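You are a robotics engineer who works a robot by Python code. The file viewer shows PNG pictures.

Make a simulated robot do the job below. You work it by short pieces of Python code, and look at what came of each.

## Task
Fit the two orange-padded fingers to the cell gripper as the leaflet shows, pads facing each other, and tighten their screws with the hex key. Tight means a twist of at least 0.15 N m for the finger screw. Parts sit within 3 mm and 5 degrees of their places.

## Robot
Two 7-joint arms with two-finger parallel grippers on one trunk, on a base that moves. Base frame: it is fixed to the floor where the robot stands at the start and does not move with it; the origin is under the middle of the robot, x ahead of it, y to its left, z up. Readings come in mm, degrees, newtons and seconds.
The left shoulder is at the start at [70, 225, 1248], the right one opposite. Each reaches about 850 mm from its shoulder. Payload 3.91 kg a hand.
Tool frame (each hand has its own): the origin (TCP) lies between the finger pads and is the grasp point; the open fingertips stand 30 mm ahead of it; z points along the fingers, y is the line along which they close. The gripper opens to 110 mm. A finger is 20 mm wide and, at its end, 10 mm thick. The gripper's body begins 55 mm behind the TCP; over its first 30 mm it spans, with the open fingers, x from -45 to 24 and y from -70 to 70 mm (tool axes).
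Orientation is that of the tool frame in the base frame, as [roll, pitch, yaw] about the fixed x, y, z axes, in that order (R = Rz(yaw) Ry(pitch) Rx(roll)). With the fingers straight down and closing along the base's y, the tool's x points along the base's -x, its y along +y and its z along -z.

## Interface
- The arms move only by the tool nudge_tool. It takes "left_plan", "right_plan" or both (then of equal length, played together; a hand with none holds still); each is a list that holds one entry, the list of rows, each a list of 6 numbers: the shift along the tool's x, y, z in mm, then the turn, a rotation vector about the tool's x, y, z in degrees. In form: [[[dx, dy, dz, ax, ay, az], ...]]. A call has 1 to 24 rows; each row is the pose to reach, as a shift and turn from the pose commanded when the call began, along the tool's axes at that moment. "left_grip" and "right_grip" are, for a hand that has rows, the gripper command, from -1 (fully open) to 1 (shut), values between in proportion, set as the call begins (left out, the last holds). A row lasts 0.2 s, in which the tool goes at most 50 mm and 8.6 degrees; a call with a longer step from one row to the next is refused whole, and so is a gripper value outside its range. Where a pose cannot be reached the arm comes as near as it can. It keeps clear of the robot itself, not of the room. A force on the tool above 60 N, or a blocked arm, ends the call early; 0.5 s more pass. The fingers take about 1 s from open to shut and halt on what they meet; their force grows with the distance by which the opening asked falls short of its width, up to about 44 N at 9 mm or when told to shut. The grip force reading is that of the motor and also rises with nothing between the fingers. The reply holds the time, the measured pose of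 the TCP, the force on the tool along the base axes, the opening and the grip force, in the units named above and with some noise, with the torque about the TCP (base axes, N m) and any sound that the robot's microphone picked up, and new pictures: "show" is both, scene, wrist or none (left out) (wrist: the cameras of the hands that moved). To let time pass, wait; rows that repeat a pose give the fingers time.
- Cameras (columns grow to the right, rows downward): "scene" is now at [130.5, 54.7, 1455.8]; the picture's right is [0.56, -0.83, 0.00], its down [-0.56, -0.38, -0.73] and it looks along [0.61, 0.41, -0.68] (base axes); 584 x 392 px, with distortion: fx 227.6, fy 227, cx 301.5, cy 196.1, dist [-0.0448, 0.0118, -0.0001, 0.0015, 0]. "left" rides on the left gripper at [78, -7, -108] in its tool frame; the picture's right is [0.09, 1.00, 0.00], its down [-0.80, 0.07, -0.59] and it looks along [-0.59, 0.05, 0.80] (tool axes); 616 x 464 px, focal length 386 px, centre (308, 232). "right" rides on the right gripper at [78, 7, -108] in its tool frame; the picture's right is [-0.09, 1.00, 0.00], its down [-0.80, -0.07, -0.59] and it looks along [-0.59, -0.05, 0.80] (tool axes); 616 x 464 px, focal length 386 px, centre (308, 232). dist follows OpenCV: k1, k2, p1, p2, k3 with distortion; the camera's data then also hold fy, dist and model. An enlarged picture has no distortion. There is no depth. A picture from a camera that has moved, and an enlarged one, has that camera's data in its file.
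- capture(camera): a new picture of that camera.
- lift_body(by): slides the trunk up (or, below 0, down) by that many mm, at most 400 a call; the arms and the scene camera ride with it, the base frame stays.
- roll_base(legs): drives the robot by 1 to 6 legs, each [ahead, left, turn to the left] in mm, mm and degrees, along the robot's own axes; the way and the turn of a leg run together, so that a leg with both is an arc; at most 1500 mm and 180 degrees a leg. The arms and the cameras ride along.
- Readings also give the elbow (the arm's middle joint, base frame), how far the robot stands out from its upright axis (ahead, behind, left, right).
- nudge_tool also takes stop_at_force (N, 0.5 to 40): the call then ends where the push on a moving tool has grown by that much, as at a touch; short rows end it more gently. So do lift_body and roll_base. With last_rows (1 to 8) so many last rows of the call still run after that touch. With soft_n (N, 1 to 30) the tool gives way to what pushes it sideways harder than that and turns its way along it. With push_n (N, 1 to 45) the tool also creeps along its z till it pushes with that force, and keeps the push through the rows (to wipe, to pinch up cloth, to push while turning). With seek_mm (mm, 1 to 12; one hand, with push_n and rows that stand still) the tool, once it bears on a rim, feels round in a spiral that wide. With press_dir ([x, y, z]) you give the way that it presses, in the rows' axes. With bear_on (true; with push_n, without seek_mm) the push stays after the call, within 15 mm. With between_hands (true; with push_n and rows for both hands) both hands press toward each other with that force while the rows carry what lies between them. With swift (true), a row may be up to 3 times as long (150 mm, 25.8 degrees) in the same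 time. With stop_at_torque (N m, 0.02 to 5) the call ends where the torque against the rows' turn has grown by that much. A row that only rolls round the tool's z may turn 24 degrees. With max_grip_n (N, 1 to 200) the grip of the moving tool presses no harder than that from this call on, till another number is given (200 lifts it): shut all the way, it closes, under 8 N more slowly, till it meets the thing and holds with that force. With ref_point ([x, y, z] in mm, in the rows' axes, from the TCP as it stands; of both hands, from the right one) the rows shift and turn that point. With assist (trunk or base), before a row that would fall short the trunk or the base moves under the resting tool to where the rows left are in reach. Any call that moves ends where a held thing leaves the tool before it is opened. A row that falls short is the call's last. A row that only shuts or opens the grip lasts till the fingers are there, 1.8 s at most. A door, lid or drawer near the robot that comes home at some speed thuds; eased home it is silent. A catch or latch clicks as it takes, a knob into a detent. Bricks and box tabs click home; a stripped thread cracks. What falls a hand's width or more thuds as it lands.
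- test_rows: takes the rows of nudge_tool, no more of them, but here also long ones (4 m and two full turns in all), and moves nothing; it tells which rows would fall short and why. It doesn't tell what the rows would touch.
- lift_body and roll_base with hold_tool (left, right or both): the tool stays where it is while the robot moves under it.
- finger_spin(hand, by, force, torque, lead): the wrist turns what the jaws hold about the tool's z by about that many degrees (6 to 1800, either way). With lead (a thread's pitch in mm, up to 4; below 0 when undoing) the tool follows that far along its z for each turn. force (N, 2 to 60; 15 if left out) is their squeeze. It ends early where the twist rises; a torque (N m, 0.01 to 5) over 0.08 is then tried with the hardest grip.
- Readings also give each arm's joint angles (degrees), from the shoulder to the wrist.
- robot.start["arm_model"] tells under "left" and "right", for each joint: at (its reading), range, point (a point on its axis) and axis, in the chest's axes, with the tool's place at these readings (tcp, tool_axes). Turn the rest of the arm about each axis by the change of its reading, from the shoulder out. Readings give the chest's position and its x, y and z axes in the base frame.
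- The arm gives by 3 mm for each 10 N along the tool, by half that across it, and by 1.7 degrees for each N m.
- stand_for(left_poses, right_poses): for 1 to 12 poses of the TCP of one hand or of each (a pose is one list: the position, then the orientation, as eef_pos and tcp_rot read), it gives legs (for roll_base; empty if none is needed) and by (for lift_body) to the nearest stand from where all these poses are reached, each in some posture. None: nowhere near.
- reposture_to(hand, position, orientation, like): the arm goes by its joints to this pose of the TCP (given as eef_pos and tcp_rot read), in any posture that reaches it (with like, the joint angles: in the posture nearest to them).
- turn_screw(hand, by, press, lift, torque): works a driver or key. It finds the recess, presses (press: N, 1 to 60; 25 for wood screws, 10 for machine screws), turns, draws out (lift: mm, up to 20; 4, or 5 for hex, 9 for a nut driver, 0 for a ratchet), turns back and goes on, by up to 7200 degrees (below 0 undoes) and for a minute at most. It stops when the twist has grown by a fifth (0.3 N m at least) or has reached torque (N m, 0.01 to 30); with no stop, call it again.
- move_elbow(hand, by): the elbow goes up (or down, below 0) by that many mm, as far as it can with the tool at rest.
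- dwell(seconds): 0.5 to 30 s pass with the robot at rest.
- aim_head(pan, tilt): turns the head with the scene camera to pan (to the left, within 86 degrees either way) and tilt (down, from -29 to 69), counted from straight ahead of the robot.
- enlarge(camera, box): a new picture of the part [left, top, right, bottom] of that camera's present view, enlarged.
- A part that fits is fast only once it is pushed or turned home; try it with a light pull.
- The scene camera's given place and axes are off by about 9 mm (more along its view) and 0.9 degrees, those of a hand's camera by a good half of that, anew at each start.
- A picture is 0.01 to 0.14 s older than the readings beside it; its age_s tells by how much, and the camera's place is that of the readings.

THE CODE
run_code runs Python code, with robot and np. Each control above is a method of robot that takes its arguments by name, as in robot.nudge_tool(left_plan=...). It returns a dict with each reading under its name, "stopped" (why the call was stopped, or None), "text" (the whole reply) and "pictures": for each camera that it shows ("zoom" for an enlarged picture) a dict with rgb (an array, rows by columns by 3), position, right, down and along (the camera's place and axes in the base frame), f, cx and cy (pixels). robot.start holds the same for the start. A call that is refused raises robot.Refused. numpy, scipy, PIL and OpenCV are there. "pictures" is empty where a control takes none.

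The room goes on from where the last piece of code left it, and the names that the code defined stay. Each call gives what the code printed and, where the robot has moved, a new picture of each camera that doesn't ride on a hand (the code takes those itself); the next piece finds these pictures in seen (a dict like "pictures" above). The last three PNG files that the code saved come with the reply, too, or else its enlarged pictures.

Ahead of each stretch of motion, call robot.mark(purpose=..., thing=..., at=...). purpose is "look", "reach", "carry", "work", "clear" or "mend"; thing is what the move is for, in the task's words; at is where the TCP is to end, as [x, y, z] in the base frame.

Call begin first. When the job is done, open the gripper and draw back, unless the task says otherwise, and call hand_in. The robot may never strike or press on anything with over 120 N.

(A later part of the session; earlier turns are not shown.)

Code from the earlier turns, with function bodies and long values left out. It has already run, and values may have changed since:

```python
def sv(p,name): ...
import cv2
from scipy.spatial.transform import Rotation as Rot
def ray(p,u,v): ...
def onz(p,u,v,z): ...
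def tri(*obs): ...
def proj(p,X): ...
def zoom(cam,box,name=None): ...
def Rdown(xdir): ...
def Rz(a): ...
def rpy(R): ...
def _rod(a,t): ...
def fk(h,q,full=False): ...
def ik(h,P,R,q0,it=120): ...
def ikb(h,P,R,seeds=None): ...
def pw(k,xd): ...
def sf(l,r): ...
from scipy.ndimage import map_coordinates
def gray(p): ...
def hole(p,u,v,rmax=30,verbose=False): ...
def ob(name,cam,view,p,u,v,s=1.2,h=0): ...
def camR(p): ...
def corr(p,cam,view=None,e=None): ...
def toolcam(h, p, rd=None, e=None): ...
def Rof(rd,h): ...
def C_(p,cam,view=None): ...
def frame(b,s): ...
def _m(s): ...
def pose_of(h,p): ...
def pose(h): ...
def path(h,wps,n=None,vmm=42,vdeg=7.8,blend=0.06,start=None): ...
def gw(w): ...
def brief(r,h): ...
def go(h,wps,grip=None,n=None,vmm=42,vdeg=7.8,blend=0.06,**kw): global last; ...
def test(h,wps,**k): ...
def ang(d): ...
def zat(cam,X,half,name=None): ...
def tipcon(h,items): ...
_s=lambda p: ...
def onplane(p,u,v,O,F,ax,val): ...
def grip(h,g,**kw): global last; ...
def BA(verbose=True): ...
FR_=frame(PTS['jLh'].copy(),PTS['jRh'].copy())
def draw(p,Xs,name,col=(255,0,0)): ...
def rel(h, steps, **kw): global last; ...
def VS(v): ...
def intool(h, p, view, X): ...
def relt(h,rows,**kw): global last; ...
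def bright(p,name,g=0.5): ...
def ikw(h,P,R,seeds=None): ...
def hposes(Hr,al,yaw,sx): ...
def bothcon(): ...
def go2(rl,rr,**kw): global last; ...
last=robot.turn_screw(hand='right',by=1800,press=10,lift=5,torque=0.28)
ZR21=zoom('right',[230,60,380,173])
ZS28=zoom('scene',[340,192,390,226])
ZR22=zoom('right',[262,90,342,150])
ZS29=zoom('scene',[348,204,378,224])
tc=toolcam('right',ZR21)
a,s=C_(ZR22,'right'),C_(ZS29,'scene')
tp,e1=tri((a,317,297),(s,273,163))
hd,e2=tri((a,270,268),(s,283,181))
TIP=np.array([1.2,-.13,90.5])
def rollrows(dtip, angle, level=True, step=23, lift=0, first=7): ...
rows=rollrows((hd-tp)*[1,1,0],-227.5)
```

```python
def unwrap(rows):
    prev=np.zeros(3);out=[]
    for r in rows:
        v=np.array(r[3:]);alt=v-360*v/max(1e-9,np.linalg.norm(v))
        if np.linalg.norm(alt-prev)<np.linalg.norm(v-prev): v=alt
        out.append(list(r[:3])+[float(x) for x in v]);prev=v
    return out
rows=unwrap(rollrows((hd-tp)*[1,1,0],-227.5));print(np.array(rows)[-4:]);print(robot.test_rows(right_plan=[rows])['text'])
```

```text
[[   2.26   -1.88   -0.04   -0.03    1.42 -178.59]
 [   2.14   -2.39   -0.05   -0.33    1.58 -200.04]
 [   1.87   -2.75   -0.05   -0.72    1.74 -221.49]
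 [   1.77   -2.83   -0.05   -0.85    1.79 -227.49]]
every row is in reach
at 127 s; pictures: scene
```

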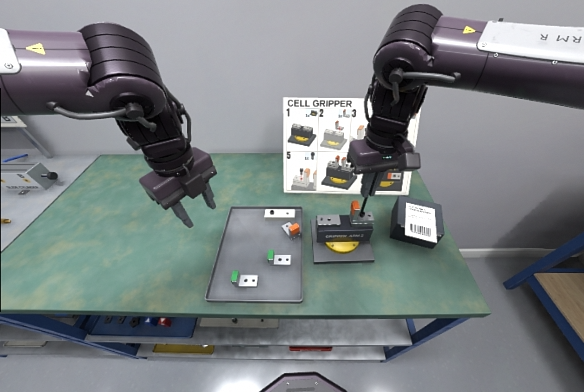

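```python
robot.mark(purpose="work",thing="finger screw",at=list(hd+[0,0,86]))
try:
    relt('right',rows)
except robot.Refused as e: print('refused',e)
ZR23=zoom('right',[255,80,355,155]);bright(ZR23,'a.png',.6)
ZS31=zoom('scene',[348,204,378,224]);bright(ZS31,'b.png',.6)
```

```text
t 130.2 stopped None | pos [682.8, 307.9, 1101.7] rot [-179.9, -0.1, 80.7] F [0.6, 0.6, -0.7] M [-0.01, -0.01, 0.02] w 5.2 gf 43.7 q [136.0, 28.7, -131.2, 100.7, -67.3, 35.6, -83.8]
   >> right joints allow a turn about the tool's z of: [260.0, -90.0]
   moved (tool axes) [ 0.7  -2.45  0.3 ] now [ 684.29  309.35 1103.9 ]
at 130 s; pictures: scene, a.png, b.png
```

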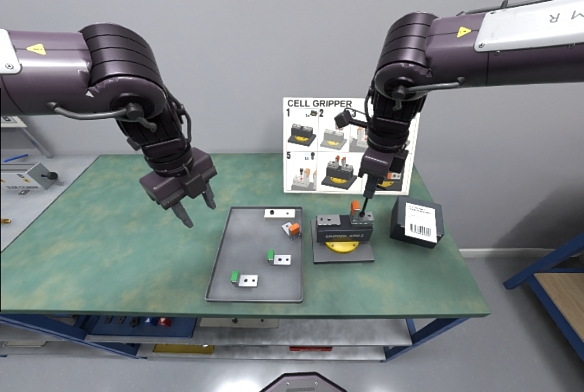

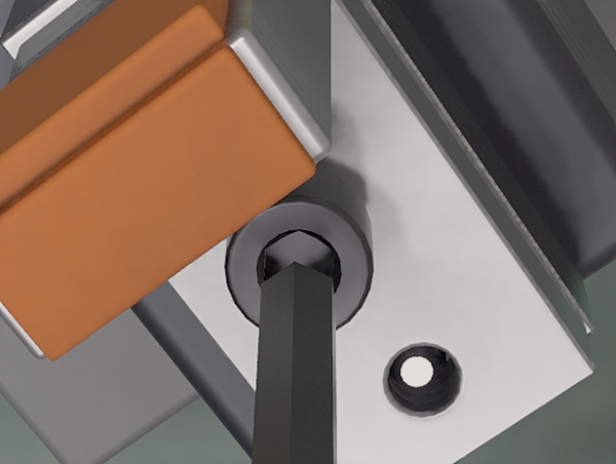

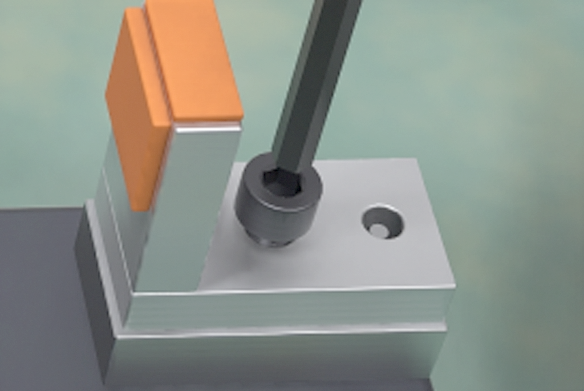

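```python
def offs(zr,zs,hr,hs,ts):
    a,s=C_(zr,'right'),C_(zs,'scene');tr=proj(toolcam('right',zr),TIP)
    tp,e1=tri((a,*tr),(s,*ts));hd,e2=tri((a,*hr),(s,*hs));o=(hd-tp)@pose('right')[1];print('tip px',tr,tp,hd,e1,e2,'offset tool',o);return o
o=offs(ZR23,ZS31,(299.5,270),(283,181),(293,164))
tc=toolcam('right',ZR23)
for g in(5,6,7): print(onz(tc,299.5,270,90.5+g)-TIP)
```

```text
tip px [298.25 301.14] [ 684.1   309.03 1011.14] [ 684.37  309.79 1006.12] [0.81, 0.81] [0.86, 0.86] offset tool [0.79 0.16 5.03]
[0.81 0.14 5.  ]
[0.43 0.09 6.  ]
[0.05 0.04 7.  ]
at 130 s; pictures: none, as the robot has not moved
```

```python
relt('right',[[.6,.1,z,0,0,1] for z in (1.5,3,4.5,6,7.5,9,10.5,11.5)],stop_at_force=5)
ZR24=zoom('right',[255,80,355,155]);bright(ZR24,'a.png',.6)
ZS32=zoom('scene',[348,204,378,224]);bright(ZS32,'b.png',.6)
```

```text
t 132.3 stopped stopped in row 8 (right hand): the force on the tool changed by as much as was asked; the commanded pose now lies on the row's line, as far along as the tool got | pos [683.0, 307.8, 1095.0] rot [179.8, 0.0, 79.4] F [-0.5, -1.0, 1.5] M [-0.08, 0.01, -0.02] w 5.2 gf 44.0 q [135.1, 28.9, -131.0, 101.2, -66.9, 34.2, -82.1]
   >> right joints allow a turn about the tool's z of: [260.0, -90.0]
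   >> stopped in row 8 (right hand): the force on the tool changed by as much as was asked; the commanded pose now lies on the row's line, as far along as the tool got
   moved (tool axes) [-0.28 -1.27  6.7 ] now [ 682.98  309.29 1097.2 ]
at 132 s; pictures: scene, a.png, b.png
```

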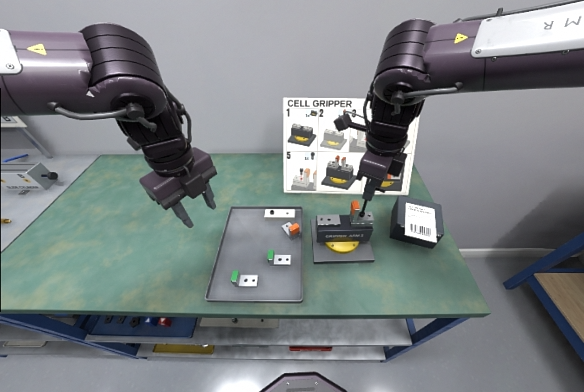

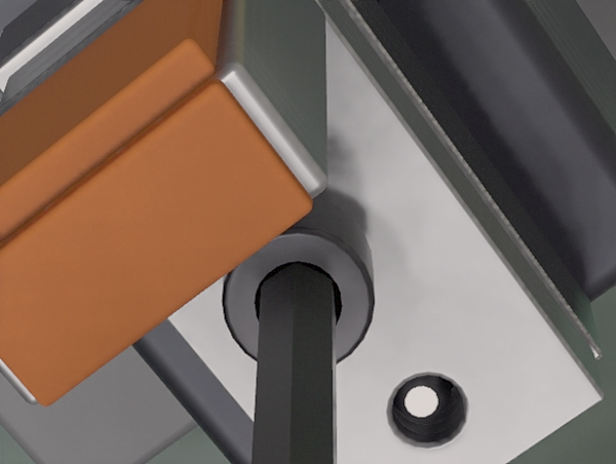

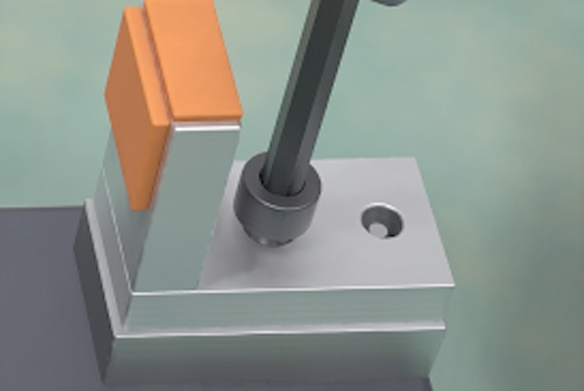

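```python
def spin(As,dz=0,d=(0,0)):
    return [list(TIP-Rz(A)@TIP+[d[0],d[1],dz*(i+1)/len(As)])+[0,0,A] for i,A in enumerate(As)]
relt('right',spin([0,0,2,4,6,8]),push_n=9)
ZR25=zoom('right',[255,80,355,155]);bright(ZR25,'a.png',.6)
ZS33=zoom('scene',[348,204,378,224]);bright(ZS33,'b.png',.6)
```

```text
t 134.0 stopped None | pos [685.6, 307.9, 1091.2] rot [-180.0, -0.1, 71.6] F [-0.5, -2.0, 8.6] M [-0.17, 0.0, 0.0] w 5.2 gf 43.7 q [133.6, 29.4, -129.9, 100.7, -67.8, 33.3, -74.7]
   >> right joints allow a turn about the tool's z of: [250.0, -100.0]
   moved (tool axes) [-0.6   1.32  4.23] now [ 684.19  308.46 1092.98]
at 134 s; pictures: scene, a.png, b.png
```

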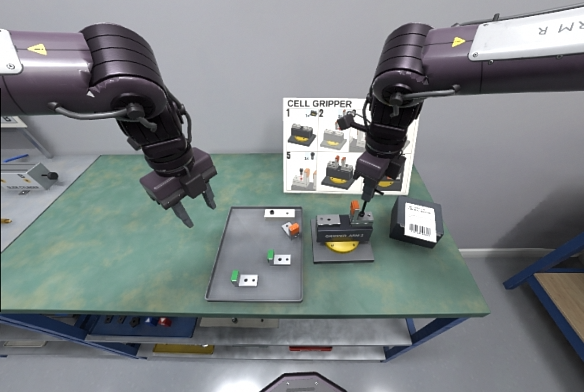

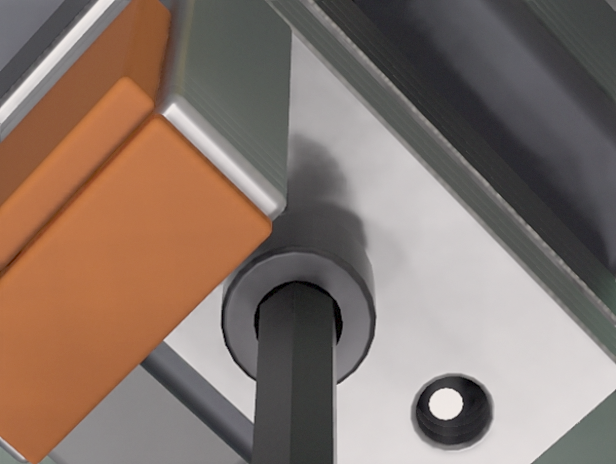

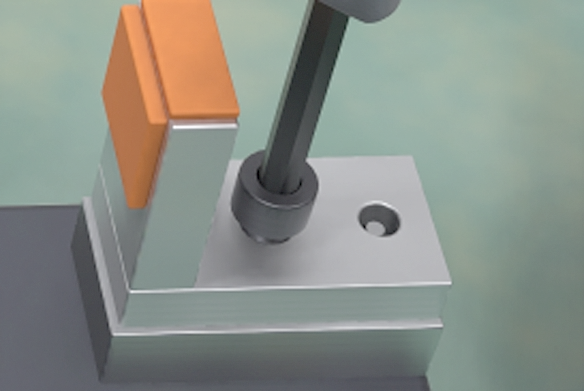

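```python
def look(rb=(255,85,355,160),sb=(348,204,378,224)):
    global ZRa,ZSa
    ZRa=zoom('right',rb);bright(ZRa,'a.png',.6);ZSa=zoom('scene',sb);bright(ZSa,'b.png',.6)
relt('right',spin([8,26,46,66,86,106,126,146,164,172]),push_n=8,stop_at_torque=0.2)
look()
```

```text
t 136.6 stopped None | pos [683.0, 310.5, 1090.7] rot [-179.7, 0.1, -100.5] F [-0.6, -2.2, 7.3] M [-0.19, 0.03, -0.03] w 5.2 gf 44.3 q [118.8, 35.1, -109.2, 97.1, -85.2, 22.3, 91.7]
   >> right joints allow a turn about the tool's z of: [80.0, -270.0]
   moved (tool axes) [ 1.41 -1.1   0.76] now [ 683.59  310.16 1092.22]
at 137 s; pictures: scene, a.png, b.png
```

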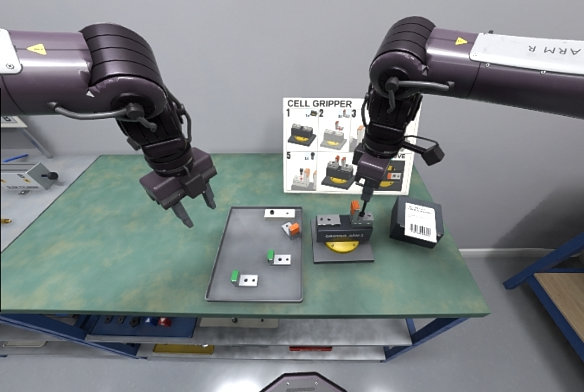

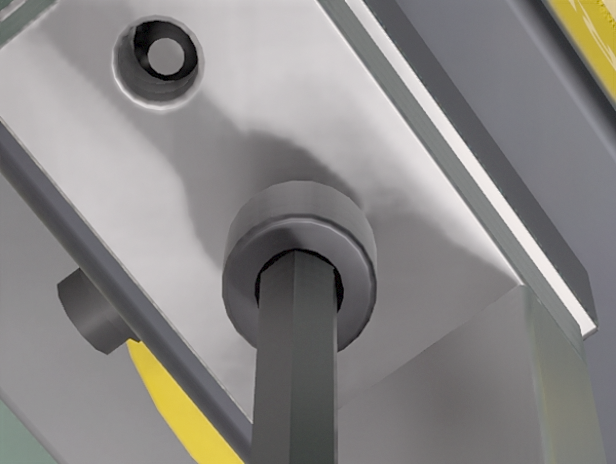

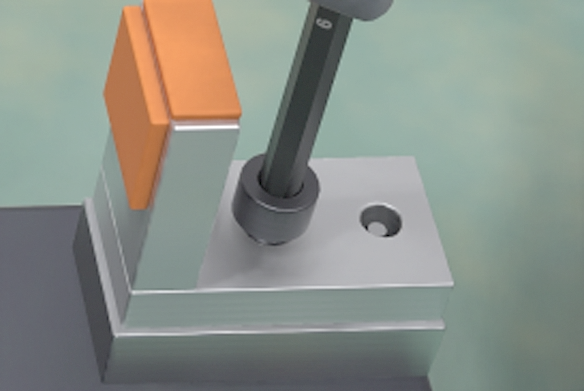

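```python
def windback(angle=180,dw=(0,0),up=11,down=3.5):
    R=pose('right')[1];d=R.T@np.r_[dw,0]
    n=int(np.ceil((angle-16)/23.5));As=[0,0,-8]+list(np.linspace(-8,-angle+8,n+1)[1:])+[-angle]
    zs=[-up*.55,-up]+[-up]*(len(As)-4)+[-up+down*.5,-up+down]
    rows=[list(TIP-Rz(A)@TIP+d*min(1,i/3)+[0,0,z])+[0,0,A] for i,(A,z) in enumerate(zip(As,zs))]
    return relt('right',rows)
windback(dw=(-.1,-.7));look()
```

```text
t 139.2 stopped None | pos [684.5, 307.1, 1096.4] rot [-180.0, -0.1, 79.6] F [-0.4, 0.2, 1.2] M [0.0, 0.02, -0.01] w 5.2 gf 44.0 q [135.4, 28.7, -131.5, 100.9, -66.4, 34.7, -82.4]
   >> right joints allow a turn about the tool's z of: [260.0, -90.0]
   moved (tool axes) [ 1.91 -1.8  -5.1 ] now [ 684.97  307.95 1097.34]
at 139 s; pictures: scene, a.png, b.png
```

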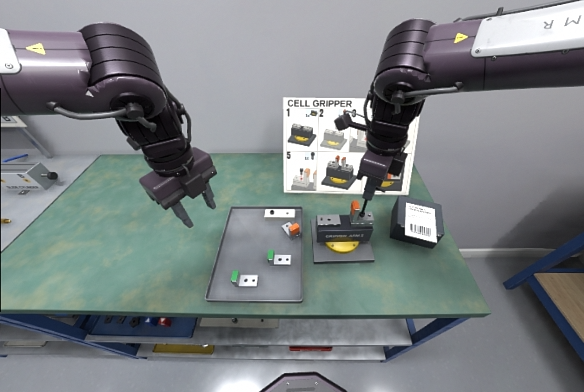

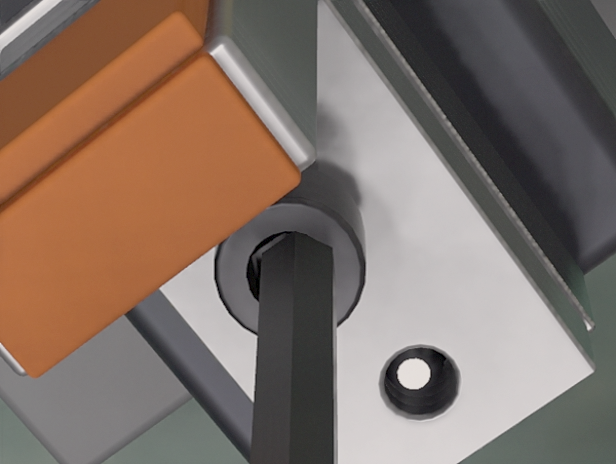

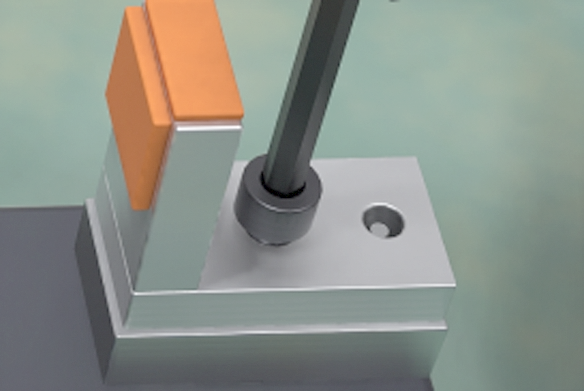

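```python
zin=1092.2
relt('right',spin([-3,-3,-3,-3,-2],d=(0,-.6)),push_n=9)
z=pose('right')[0][2];print(z-zin)
if z<zin+1.5:
    relt('right',spin([8,27,48,69,90,111,132,153,173,182]),push_n=8,stop_at_torque=0.2);zin=pose('right')[0][2]
look()
```

```text
t 140.6 stopped None | pos [685.0, 306.4, 1090.2] rot [-179.9, -0.1, 81.4] F [-1.3, -2.4, 11.6] M [-0.12, 0.08, -0.04] w 5.2 gf 43.9 q [134.8, 28.8, -131.8, 101.1, -65.8, 34.2, -84.0]
   >> right joints allow a turn about the tool's z of: [260.0, -90.0]
   moved (tool axes) [ 0.96 -1.57  5.11] now [ 683.6   309.2  1092.24]
0.036627891462785556
t 143.1 stopped None | pos [684.7, 310.4, 1090.9] rot [-179.9, 0.0, -100.4] F [1.0, -1.5, 9.3] M [-0.17, -0.02, -0.01] w 5.2 gf 43.7 q [118.6, 35.1, -109.1, 96.8, -85.3, 22.5, 91.3]
   >> right joints allow a turn about the tool's z of: [80.0, -270.0]
   moved (tool axes) [ 2.16 -0.5   1.09] now [ 683.42  311.41 1091.16]
at 143 s; pictures: scene, a.png, b.png
```

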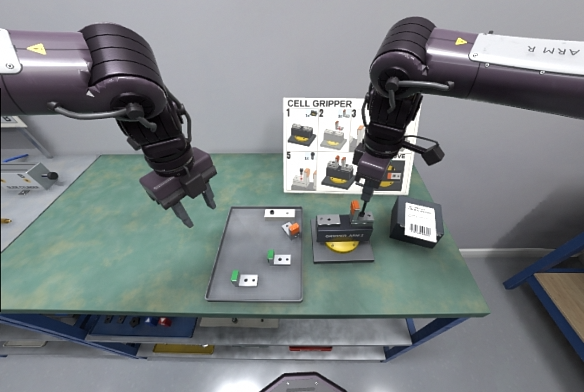

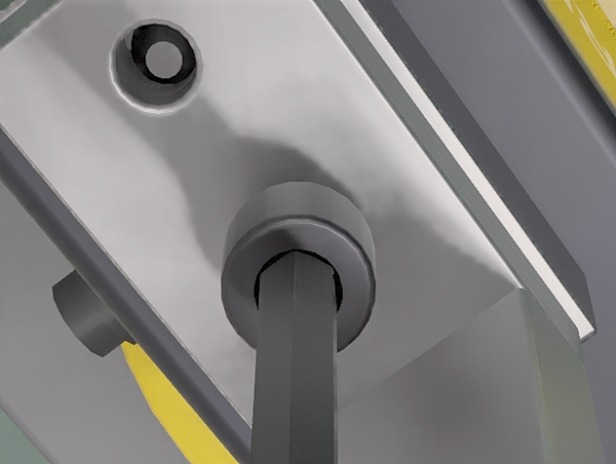

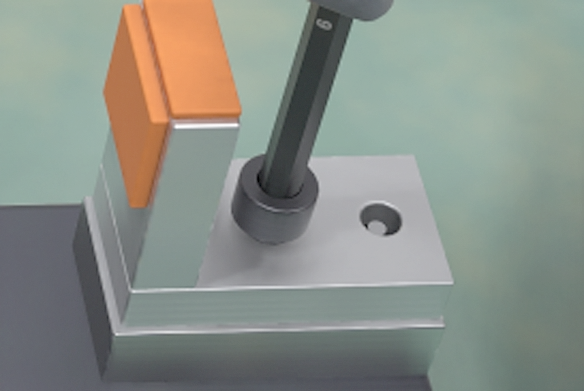

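```python
FAST=[8,27,48,69,90,111,132,153,173,182]
def cycle(As,back=182,tq=0.2):
    global zin
    M=np.array(last['right_moment']);dw=np.clip(np.array([-M[1],M[0]])/0.0905*0.25,-.7,.7);print('dw',dw)
    windback(back,dw=dw)
    relt('right',spin([-1,-1,-1,0]),push_n=9)
    z=(pose('right')[0][2]+last['right_eef_pos'][2]+1.2)/2;print('depth diff',z-zin)
    if z>zin+1.6: return False
    relt('right',spin(As),push_n=8,stop_at_torque=tq);zin=(pose('right')[0][2]+last['right_eef_pos'][2]+1.2)/2
    return last['stopped'] is None
zin=1091.6
for i in range(2):
    if not cycle(FAST): break
look()
```

```text
dw [ 0.06 -0.47]
t 146.0 stopped None | pos [683.1, 306.0, 1096.0] rot [-180.0, -0.2, 81.1] F [-0.2, 0.4, 2.1] M [-0.02, 0.01, 0.02] w 5.2 gf 43.7 q [135.5, 29.4, -131.6, 101.7, -66.4, 34.4, -84.0]
   >> right joints allow a turn about the tool's z of: [260.0, -90.0]
   moved (tool axes) [ 5.5  -1.82 -5.43] now [ 684.23  305.68 1096.59]
t 147.0 stopped None | pos [683.0, 305.5, 1095.4] rot [-180.0, 0.3, 81.5] F [-0.9, -2.2, 10.2] M [-0.18, 0.05, 0.01] w 5.2 gf 44.0 q [135.3, 28.8, -131.7, 101.0, -66.6, 34.7, -84.4]
   >> right joints allow a turn about the tool's z of: [260.0, -90.0]
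   moved (tool axes) [ 0.76 -0.03  0.11] now [ 684.31  306.43 1096.48]
depth diff 4.941514992937755
at 147 s; pictures: scene, a.png, b.png
```

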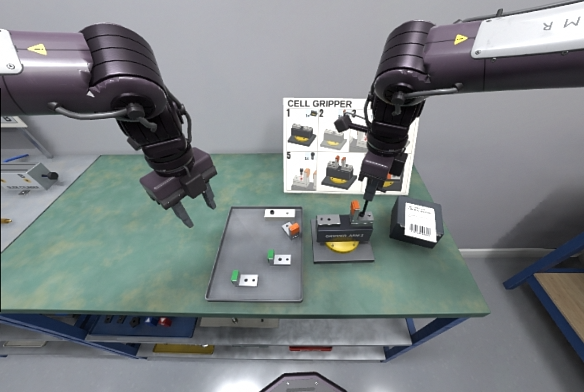

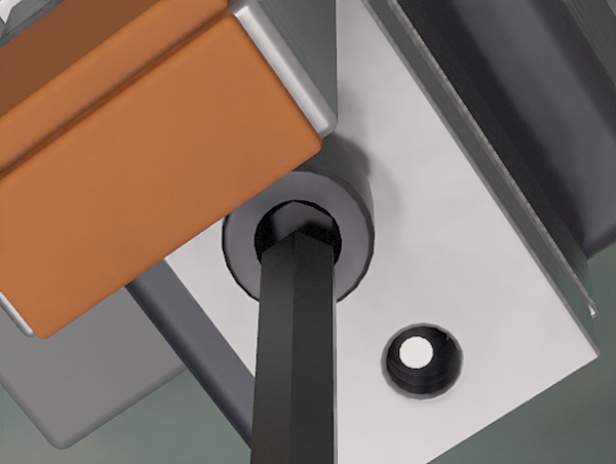

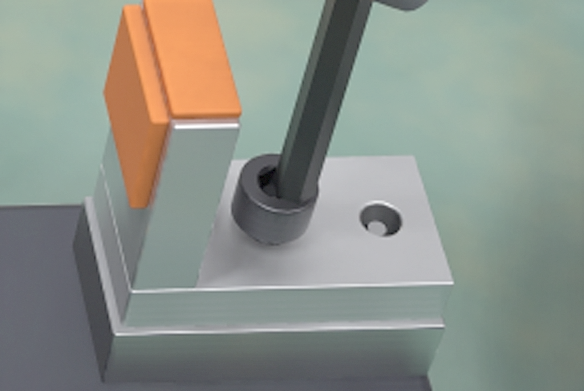

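```python
print(onz(toolcam('right',ZRa),298,238,90.5)-TIP)
relt('right',[[0,0,-3.5],[1.5,0,-5],[2.7,0,-5]])
def findhead(p,zg,show=None):
    # match the dark socket mouth (r~3.7) and head rim (r=6.5) in the plane z=zg of the tool frame
    tc=toolcam('right',p);g=cv2.GaussianBlur(np.log(gray(p)+6),(0,0),1.0)
    th=np.linspace(0,2*np.pi,90,endpoint=False);cs=np.c_[np.cos(th),np.sin(th),0*th]
    ky=np.array([proj(tc,TIP+[3.5*np.cos(a),3.5*np.sin(a),z]) for a in np.radians(np.arange(0,360,60)) for z in(0,-45)]).astype(np.int32)
    m=np.zeros(g.shape,np.uint8);cv2.fillConvexPoly(m,cv2.convexHull(ky),1);m=cv2.dilate(m,np.ones((7,7),np.uint8))
    def smp(im,X,o=1): uv=proj(tc,X);return map_coordinates(im,[uv[:,1],uv[:,0]],order=o,mode='nearest')
    def score(c):
        a,b=c+cs*3.5,c+cs*4.05;ok=(smp(m,a,0)==0)&(smp(m,b,0)==0);s=(np.clip(smp(g,b)-smp(g,a),-.3,.6)*ok).sum()
        a,b=c+cs*6.3,c+cs*6.8;ok=(smp(m,a,0)==0)&(smp(m,b,0)==0);return s+(np.clip(smp(g,b)-smp(g,a),-.3,.6)*ok).sum()
    c=np.array([TIP[0],TIP[1],zg]);G=np.arange(-4.5,4.51,.25)
    S=[(score(c+[x,y,0]),x,y) for x in G for y in G];_,x0,y0=max(S);G=np.arange(-.3,.31,.05)
    s,x,y=max((score(c+[x0+x,y0+y,0]),x0+x,y0+y) for x in G for y in G)
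    if show:
        q=dict(tc);q['rgb']=255*(p['rgb']/255.)**.6;draw(q,list(c+[x,y,0]+cs[::6]*6.5)+[c+[x,y,0]],show)
    return np.array([x,y]),s
print('earlier',findhead(ZRa,90.5))
def zavg(): return (pose('right')[0][2]+last['right_eef_pos'][2]+1.2)/2
look();gap=zavg()-(zin+4.9);print(gap,findhead(ZRa,90.5+gap,'a.png'))
```

```text
[2.84 0.25 0.  ]
t 148.0 stopped None | pos [684.2, 308.1, 1095.8] rot [-179.9, 0.0, 81.3] F [0.7, -0.8, -0.4] M [0.0, 0.0, 0.01] w 5.2 gf 43.8 q [135.3, 28.7, -131.3, 101.0, -66.7, 34.8, -84.1]
   >> right joints allow a turn about the tool's z of: [260.0, -90.0]
   moved (tool axes) [ 1.39 -1.01 -0.85] now [ 683.51  307.96 1097.33]
earlier (array([2.6, 0.3]), np.float64(62.86812192764544))
0.6651365315417479 (array([0.15, 0.4 ]), np.float64(51.741585008444986))
at 148 s; pictures: scene, b.png, a.png
```

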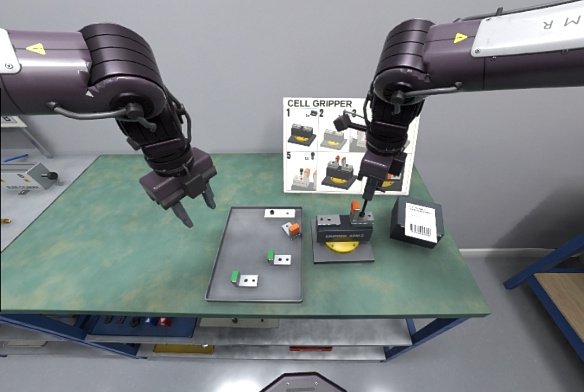

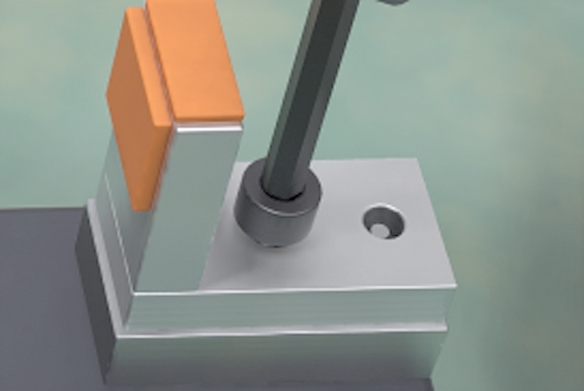

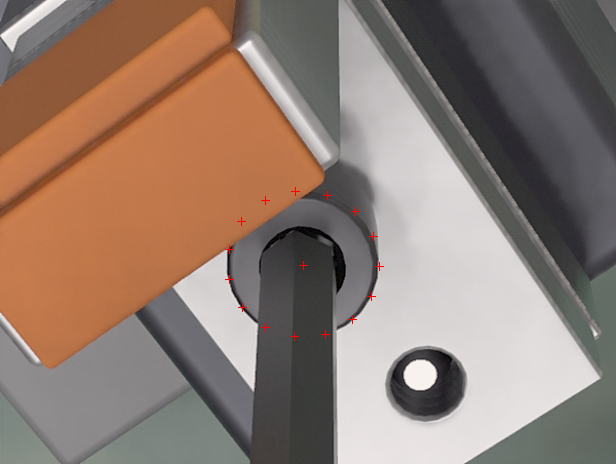

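```python
def enter(depth=4.9):
    p=zoom('right',(255,80,355,155));gap=max(0,zavg()-(zin+depth));d,s=findhead(p,90.5+gap);print('gap',round(gap,1),'aim',d,round(s))
    if s<25: return False
    rows=spin([-1,-1,-1,-1,0],d=d)
    if np.linalg.norm(d)>.8: rows[0][2]-=2.5;rows[1][2]-=2
    relt('right',rows,push_n=9);print('depth diff',zavg()-zin)
    return zavg()<zin+1.8
def stroke(As,tq=0.2):
    global zin
    relt('right',spin(As),push_n=8,stop_at_torque=tq);zin=zavg();return last['stopped'] is None
ok=enter() and stroke(FAST)
if ok:
    windback(182,dw=(0,.4),up=11,down=1.5);ok=enter() and stroke(FAST)
look()
```

```text
gap 0.7 aim [0.15 0.35] 53
t 149.5 stopped None | pos [683.3, 307.3, 1089.9] rot [180.0, 0.0, 81.3] F [-0.7, -1.3, 9.4] M [-0.13, 0.03, 0.0] w 5.2 gf 44.7 q [134.4, 28.7, -131.4, 100.9, -66.2, 34.0, -84.0]
   >> right joints allow a turn about the tool's z of: [260.0, -90.0]
   moved (tool axes) [1.52 0.54 6.47] now [ 684.26  309.38 1090.86]
depth diff -0.6221910365695749
t 151.9 stopped None | pos [683.4, 310.4, 1089.4] rot [-179.5, 0.1, -100.2] F [0.2, -1.2, 9.3] M [-0.09, -0.04, 0.04] w 5.2 gf 43.7 q [118.5, 35.3, -108.8, 97.4, -85.3, 21.8, 91.6]
   >> right joints allow a turn about the tool's z of: [80.0, -270.0]
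   moved (tool axes) [ 1.61 -0.11  0.58] now [ 684.39  310.98 1090.27]
t 155.0 stopped None | pos [684.4, 306.8, 1096.5] rot [-179.9, -0.2, 81.3] F [-0.9, 0.5, -0.2] M [-0.04, 0.01, -0.01] w 5.2 gf 44.2 q [135.4, 29.0, -131.5, 101.3, -66.4, 34.6, -84.0]
   >> right joints allow a turn about the tool's z of: [260.0, -90.0]
   moved (tool axes) [ 3.45 -0.38 -7.36] now [ 684.09  307.53 1097.64]
gap 2.3 aim [ 0.4 -0.1] 58
t 156.3 stopped None | pos [683.8, 306.7, 1091.5] rot [180.0, 0.2, 81.8] F [-1.5, -0.9, 9.8] M [-0.17, 0.12, 0.02] w 5.2 gf 43.8 q [134.4, 28.4, -131.6, 100.9, -66.0, 34.0, -84.2]
   >> right joints allow a turn about the tool's z of: [260.0, -90.0]
   moved (tool axes) [ 1.04 -1.3   6.97] now [ 682.95  308.78 1090.68]
depth diff 1.2540400449802291
t 158.9 stopped None | pos [685.1, 310.1, 1089.4] rot [180.0, 0.0, -100.3] F [-0.1, -0.4, 8.0] M [-0.09, 0.08, -0.02] w 5.2 gf 43.9 q [118.2, 35.4, -108.9, 96.9, -85.2, 22.1, 91.3]
   >> right joints allow a turn about the tool's z of: [80.0, -270.0]
   moved (tool axes) [3.26 1.47 0.35] now [ 684.87  311.8  1090.33]
at 159 s; pictures: scene, a.png, b.png
```

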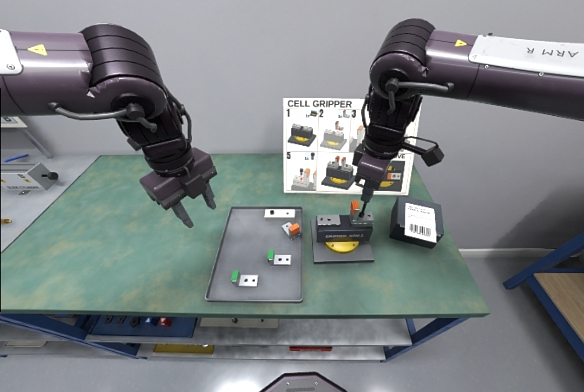

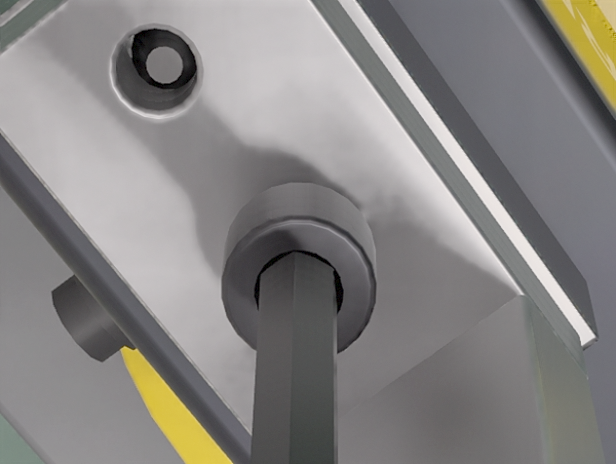

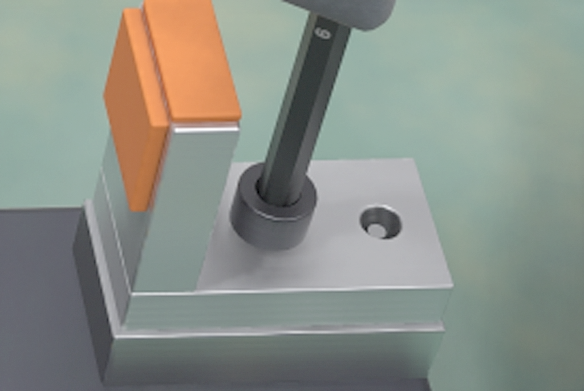

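```python
def gapm(hr,hs,pr,ps,zr=None,zs=None):
    a,s=C_(zr or ZRa,'right'),C_(zs or ZSa,'scene');h,e1=tri((a,*hr),(s,*hs));p,e2=tri((a,*pr),(s,*ps));print('head-hole',FR_.T@(h-p),e1,e2)
gapm((299.5,289),(274.5,190),(156,74),(380,222.5))
gapm((299.5,270),(280,181),(423,380),(382.5,222.5),ZR23,ZS31)
```

```text
head-hole [-19.38  -0.37   9.38] [0.47, 0.47] [0.86, 0.86]
head-hole [-19.59  -0.34  12.22] [0.62, 0.62] [0.76, 0.76]
at 159 s; pictures: none, as the robot has not moved
```

```python
MED=[6]+list(np.linspace(18,176,13))+[182];SLOW=list(np.linspace(6,182,24))
for As in (MED,SLOW):
    windback(182,dw=(0,.6),up=11,down=1.5)
    if not(enter() and stroke(As,0.15)): break
look()
```

```text
t 161.9 stopped None | pos [683.4, 309.7, 1096.7] rot [-179.9, -0.2, 81.2] F [0.1, -0.1, -0.5] M [0.02, 0.01, -0.01] w 5.2 gf 43.7 q [135.5, 28.5, -131.6, 100.9, -66.1, 35.1, -83.8]
   >> right joints allow a turn about the tool's z of: [260.0, -90.0]
   moved (tool axes) [ 1.61 -0.15 -7.98] now [ 684.71  310.19 1098.31]
gap 2.7 aim [-1.6  0.3] 37
t 163.2 stopped None | pos [684.7, 308.7, 1089.3] rot [180.0, 0.0, 81.5] F [-1.8, -2.1, 10.8] M [-0.13, 0.06, -0.02] w 5.2 gf 44.4 q [134.5, 28.5, -131.9, 100.9, -65.7, 34.2, -83.9]
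   >> right joints allow a turn about the tool's z of: [260.0, -90.0]
   moved (tool axes) [-2.84 -0.65  7.82] now [ 683.63  307.51 1090.47]
depth diff 0.02185323022695229
t 166.6 stopped None | pos [685.1, 310.3, 1088.6] rot [-179.9, -0.2, -100.1] F [-0.3, -1.2, 7.2] M [-0.1, -0.03, 0.0] w 5.2 gf 43.7 q [118.4, 35.1, -109.0, 97.0, -85.3, 22.1, 91.3]
   >> right joints allow a turn about the tool's z of: [80.0, -270.0]
   moved (tool axes) [ 3.53 -0.69  0.81] now [ 683.46  311.1  1089.66]
t 169.6 stopped None | pos [684.6, 308.0, 1096.1] rot [-179.9, -0.1, 81.4] F [-1.2, 0.3, -0.5] M [0.03, 0.02, 0.0] w 5.2 gf 44.1 q [135.3, 28.9, -131.5, 101.2, -66.4, 34.6, -84.0]
   >> right joints allow a turn about the tool's z of: [260.0, -90.0]
   moved (tool axes) [ 3.52 -0.02 -7.37] now [ 682.83  307.65 1097.03]
gap 2.5 aim [-0.1   0.35] 55
t 171.1 stopped None | pos [683.0, 307.8, 1088.5] rot [179.6, -0.3, 81.5] F [0.5, 0.5, 10.5] M [-0.06, -0.04, 0.0] w 5.2 gf 44.3 q [134.4, 29.1, -131.5, 101.6, -65.7, 33.2, -83.7]
   >> right joints allow a turn about the tool's z of: [260.0, -90.0]
   moved (tool axes) [1.09 0.02 6.38] now [ 683.01  308.75 1090.65]
depth diff 0.44490931303948855
t 176.3 stopped None | pos [684.6, 309.4, 1089.3] rot [-179.8, 0.0, -100.1] F [0.2, -0.9, 6.2] M [-0.13, 0.04, 0.03] w 5.2 gf 43.8 q [118.1, 35.2, -108.9, 97.0, -85.3, 21.9, 91.3]
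   >> right joints allow a turn about the tool's z of: [80.0, -270.0]
   moved (tool axes) [3.11 0.61 1.57] now [ 684.07  311.74 1089.11]
at 176 s; pictures: scene, a.png, b.png
```

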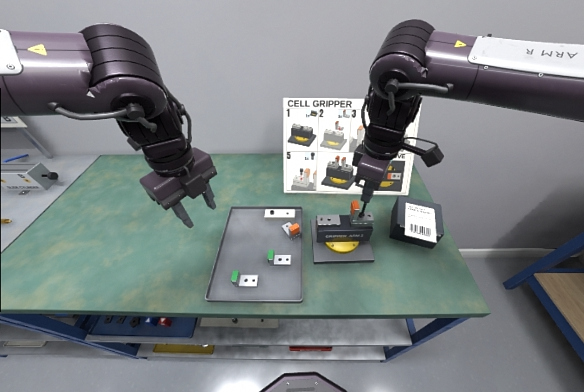

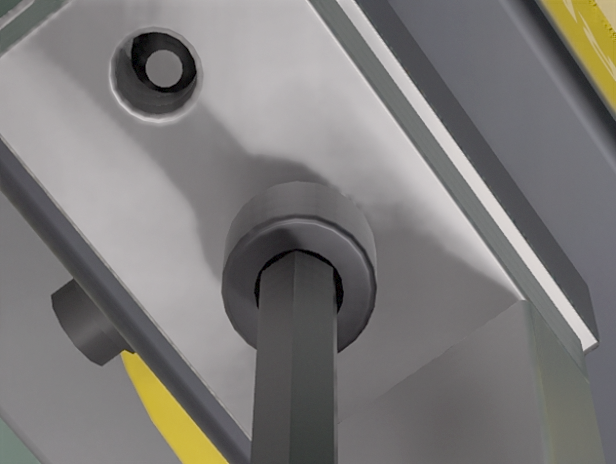

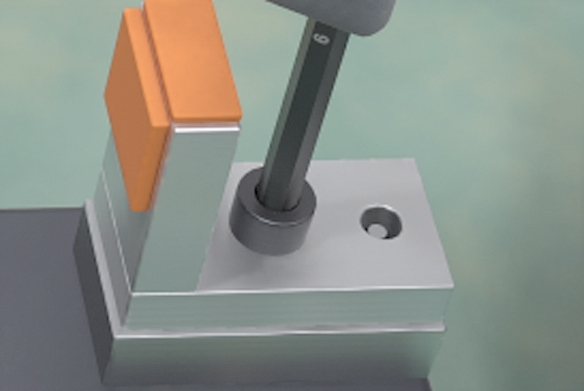

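```python
gapm((299.5,288),(273.5,195.5),(156,77),(380,222.5))
windback(182,dw=(0,.4),up=11,down=1.5)
if enter(): stroke(SLOW,0.18)
look()
```

```text
head-hole [-19.32  -0.37   8.  ] [0.24, 0.24] [0.55, 0.55]
t 179.1 stopped None | pos [685.1, 307.7, 1094.5] rot [-179.9, 0.0, 81.3] F [0.1, 0.3, -0.1] M [-0.01, 0.01, 0.0] w 5.2 gf 44.0 q [134.9, 28.8, -131.3, 100.9, -66.6, 34.5, -84.1]
   >> right joints allow a turn about the tool's z of: [260.0, -90.0]
   moved (tool axes) [ 3.04 -0.91 -5.49] now [ 684.42  308.6  1094.61]
gap 0.5 aim [ 0.3  -0.45] 49
t 180.6 stopped None | pos [684.5, 308.1, 1091.6] rot [179.9, -0.1, 81.4] F [0.3, -0.4, 8.9] M [-0.03, -0.05, -0.01] w 5.2 gf 44.2 q [134.7, 29.0, -131.2, 101.1, -66.4, 33.9, -84.0]
   >> right joints allow a turn about the tool's z of: [260.0, -90.0]
   moved (tool axes) [ 0.44 -0.29  0.49] now [ 684.2   309.08 1094.12]
depth diff 3.654935921860215
at 181 s; pictures: scene, a.png, b.png
```

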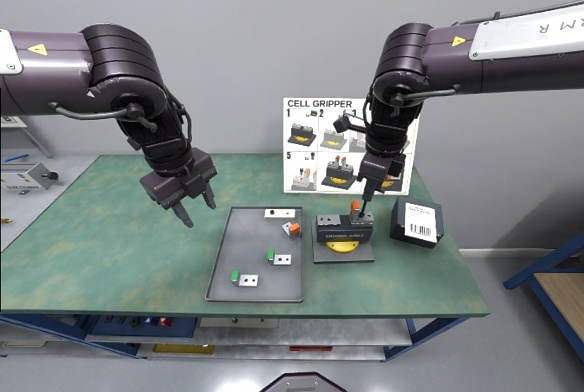

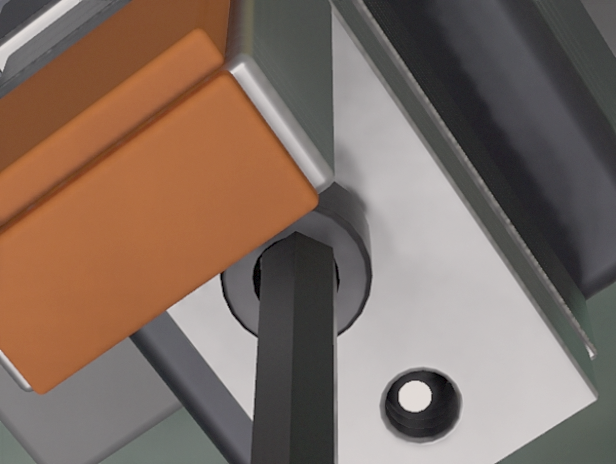

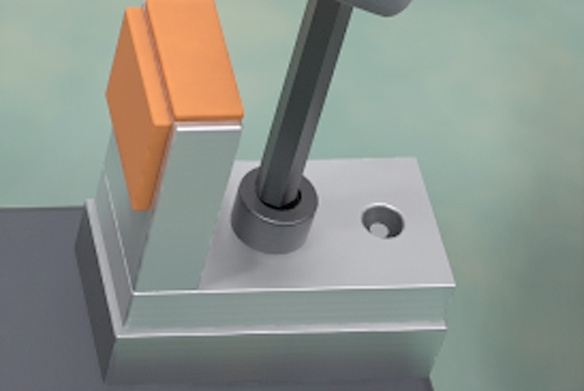

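```python
relt('right',[[-.9,-.2,-3],[-.9,-.2,-2.5],[-.9,-.2,0],[-.9,-.2,0],[-.9,-.2,0],[-.9,-.2,0]],push_n=9);print(zavg()-zin)
if zavg()<zin+1.8: stroke(SLOW,0.18)
look()
```

```text
t 182.0 stopped None | pos [684.3, 307.8, 1091.6] rot [179.7, -0.4, 81.5] F [0.9, -0.2, 7.1] M [0.06, -0.08, 0.02] w 5.2 gf 44.3 q [134.7, 29.2, -131.1, 101.2, -66.3, 33.8, -83.9]
   >> left_mean force: [0.4, 0.07, -0.01]
   >> right_mean force: [0.31, -0.6, 10.73]
   >> right joints allow a turn about the tool's z of: [260.0, -90.0]
   moved (tool axes) [-0.02 -0.15  0.02] now [ 684.06  309.08 1094.09]
3.644396916617552
at 182 s; pictures: scene, a.png, b.png
```

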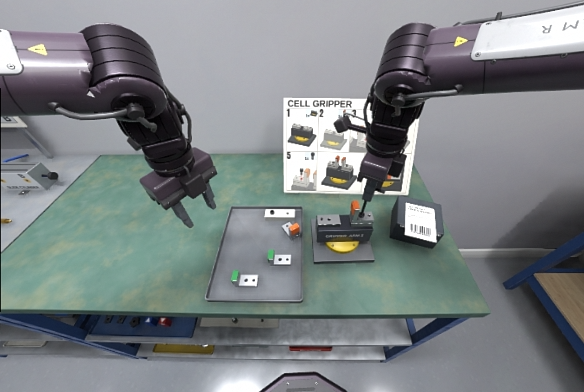

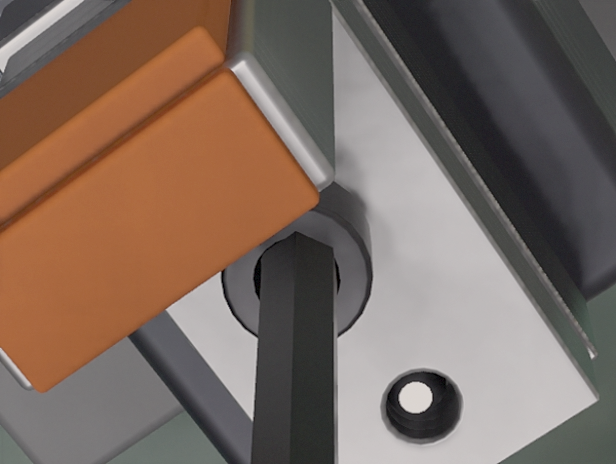

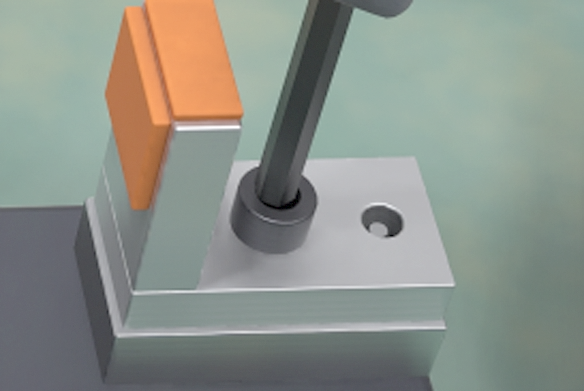

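```python
relt('right',[[0,0,-3.5],[0,0,-5.5]])
look();print(findhead(ZRa,90.5+max(0,zavg()-1093.4),'c.png'))
if enter(3.7): stroke(SLOW,0.18)
look()
```

```text
t 182.9 stopped None | pos [685.5, 307.3, 1094.7] rot [-179.9, -0.2, 81.3] F [-0.2, 0.6, 0.6] M [-0.02, -0.05, 0.01] w 5.2 gf 44.1 q [135.0, 29.2, -131.1, 101.1, -66.7, 34.4, -84.2]
   >> right joints allow a turn about the tool's z of: [260.0, -90.0]
   moved (tool axes) [-1.91  0.45 -1.67] now [ 684.21  307.11 1095.75]
(array([0.35, 0.15]), np.float64(55.69115201372958))
gap 2.3 aim [0.35 0.15] 56
t 184.2 stopped None | pos [683.9, 307.9, 1088.1] rot [179.7, -0.1, 81.6] F [0.1, -2.5, 7.9] M [-0.07, 0.04, 0.04] w 5.2 gf 43.7 q [134.1, 29.0, -131.1, 101.3, -66.2, 33.3, -83.9]
   >> right joints allow a turn about the tool's z of: [260.0, -90.0]
   moved (tool axes) [ 1.39 -1.49  6.86] now [ 682.94  308.73 1088.89]
depth diff -0.7075493270860989
t 189.5 stopped None | pos [685.8, 310.6, 1087.5] rot [-179.9, 0.1, -100.2] F [0.1, -2.4, 7.2] M [-0.12, 0.01, 0.15] w 5.2 gf 44.1 q [117.9, 35.4, -108.7, 97.1, -85.2, 21.8, 91.3]
   >> right joints allow a turn about the tool's z of: [80.0, -270.0]
   moved (tool axes) [2.36 0.32 0.99] now [ 683.6   311.02 1087.9 ]
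at 190 s; pictures: scene, c.png, a.png, b.png
```

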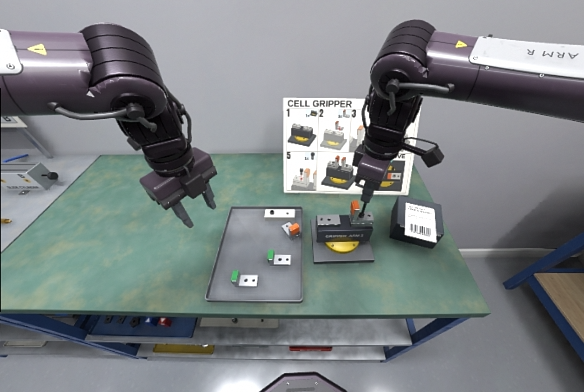

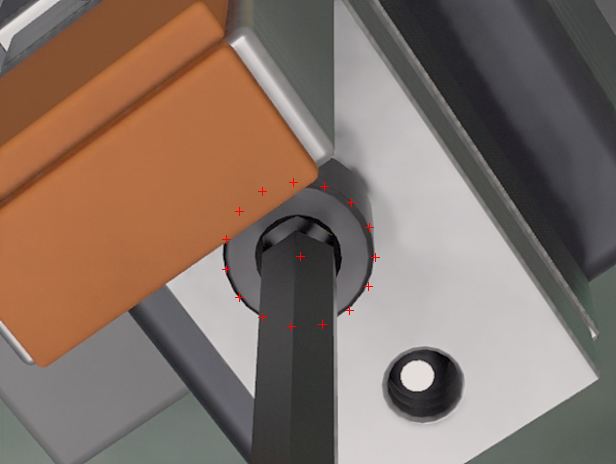

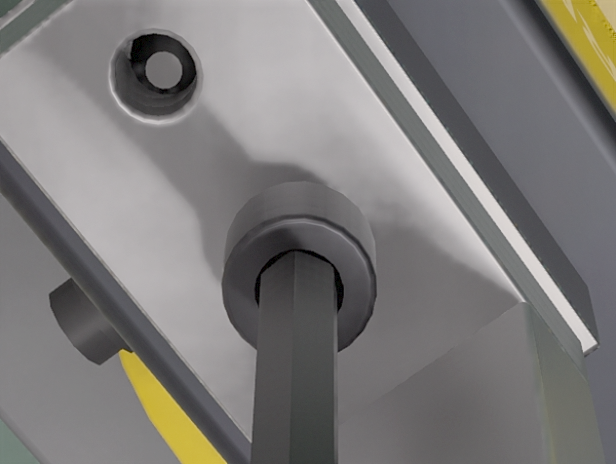

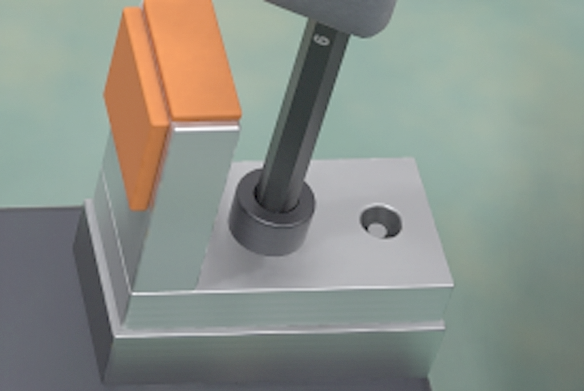

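```python
turned=0
for i in range(5):
    mz=last['right_moment'][2]
    if mz>=0.25: break
    relt('right',spin([2,4,6,8,10,12]),push_n=8,stop_at_torque=max(0.08,0.29-mz));turned+=12
    if last['stopped']: break
look()
```

```text
t 191.9 stopped stopped in row 6 (right hand): the torque grew by the amount asked; the commanded pose is now the measured one | pos [686.0, 310.7, 1087.4] rot [-179.8, 0.2, -110.5] F [0.4, -0.8, 1.5] M [-0.04, 0.03, 0.09] w 5.4 gf 43.9 q [118.2, 35.4, -109.0, 97.3, -85.0, 21.8, 101.8]
   >> right joints allow a turn about the tool's z of: [70.0, -280.0]
   >> stopped in row 6 (right hand): the torque grew by the amount asked; the commanded pose is now the measured one
   moved (tool axes) [-0.17 -1.17 -0.87] now [ 684.78  310.98 1088.77]
at 192 s; pictures: scene, a.png, b.png
```

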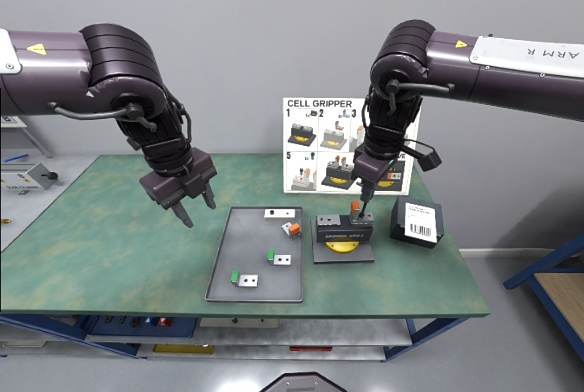

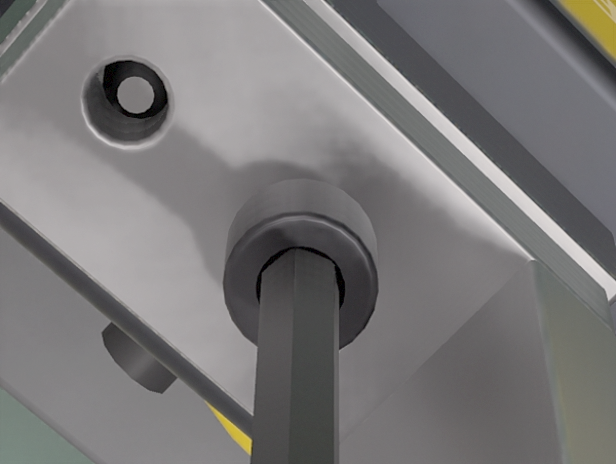

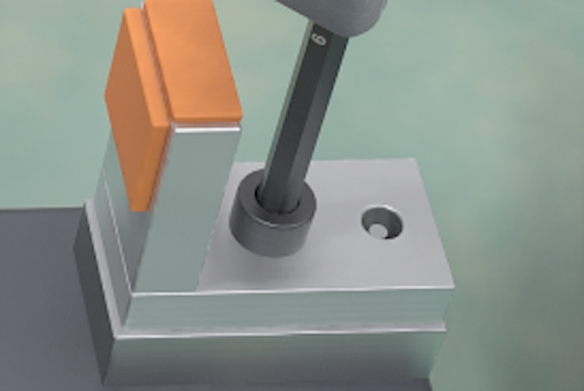

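```python
relt('right',spin([1,2,3,3]),push_n=8,stop_at_torque=0.25)
```

```text
t 193.3 stopped None | pos [686.1, 310.7, 1087.4] rot [-179.7, 0.4, -113.1] F [-2.2, 0.4, 6.5] M [-0.09, 0.05, 0.27] w 5.4 gf 44.1 q [118.0, 35.5, -108.7, 97.1, -85.1, 21.6, 104.2]
   >> right joints allow a turn about the tool's z of: [60.0, -290.0]
   moved (tool axes) [-1.15  0.38 -0.58] now [ 684.82  312.19 1089.36]
at 193 s; pictures: scene
```

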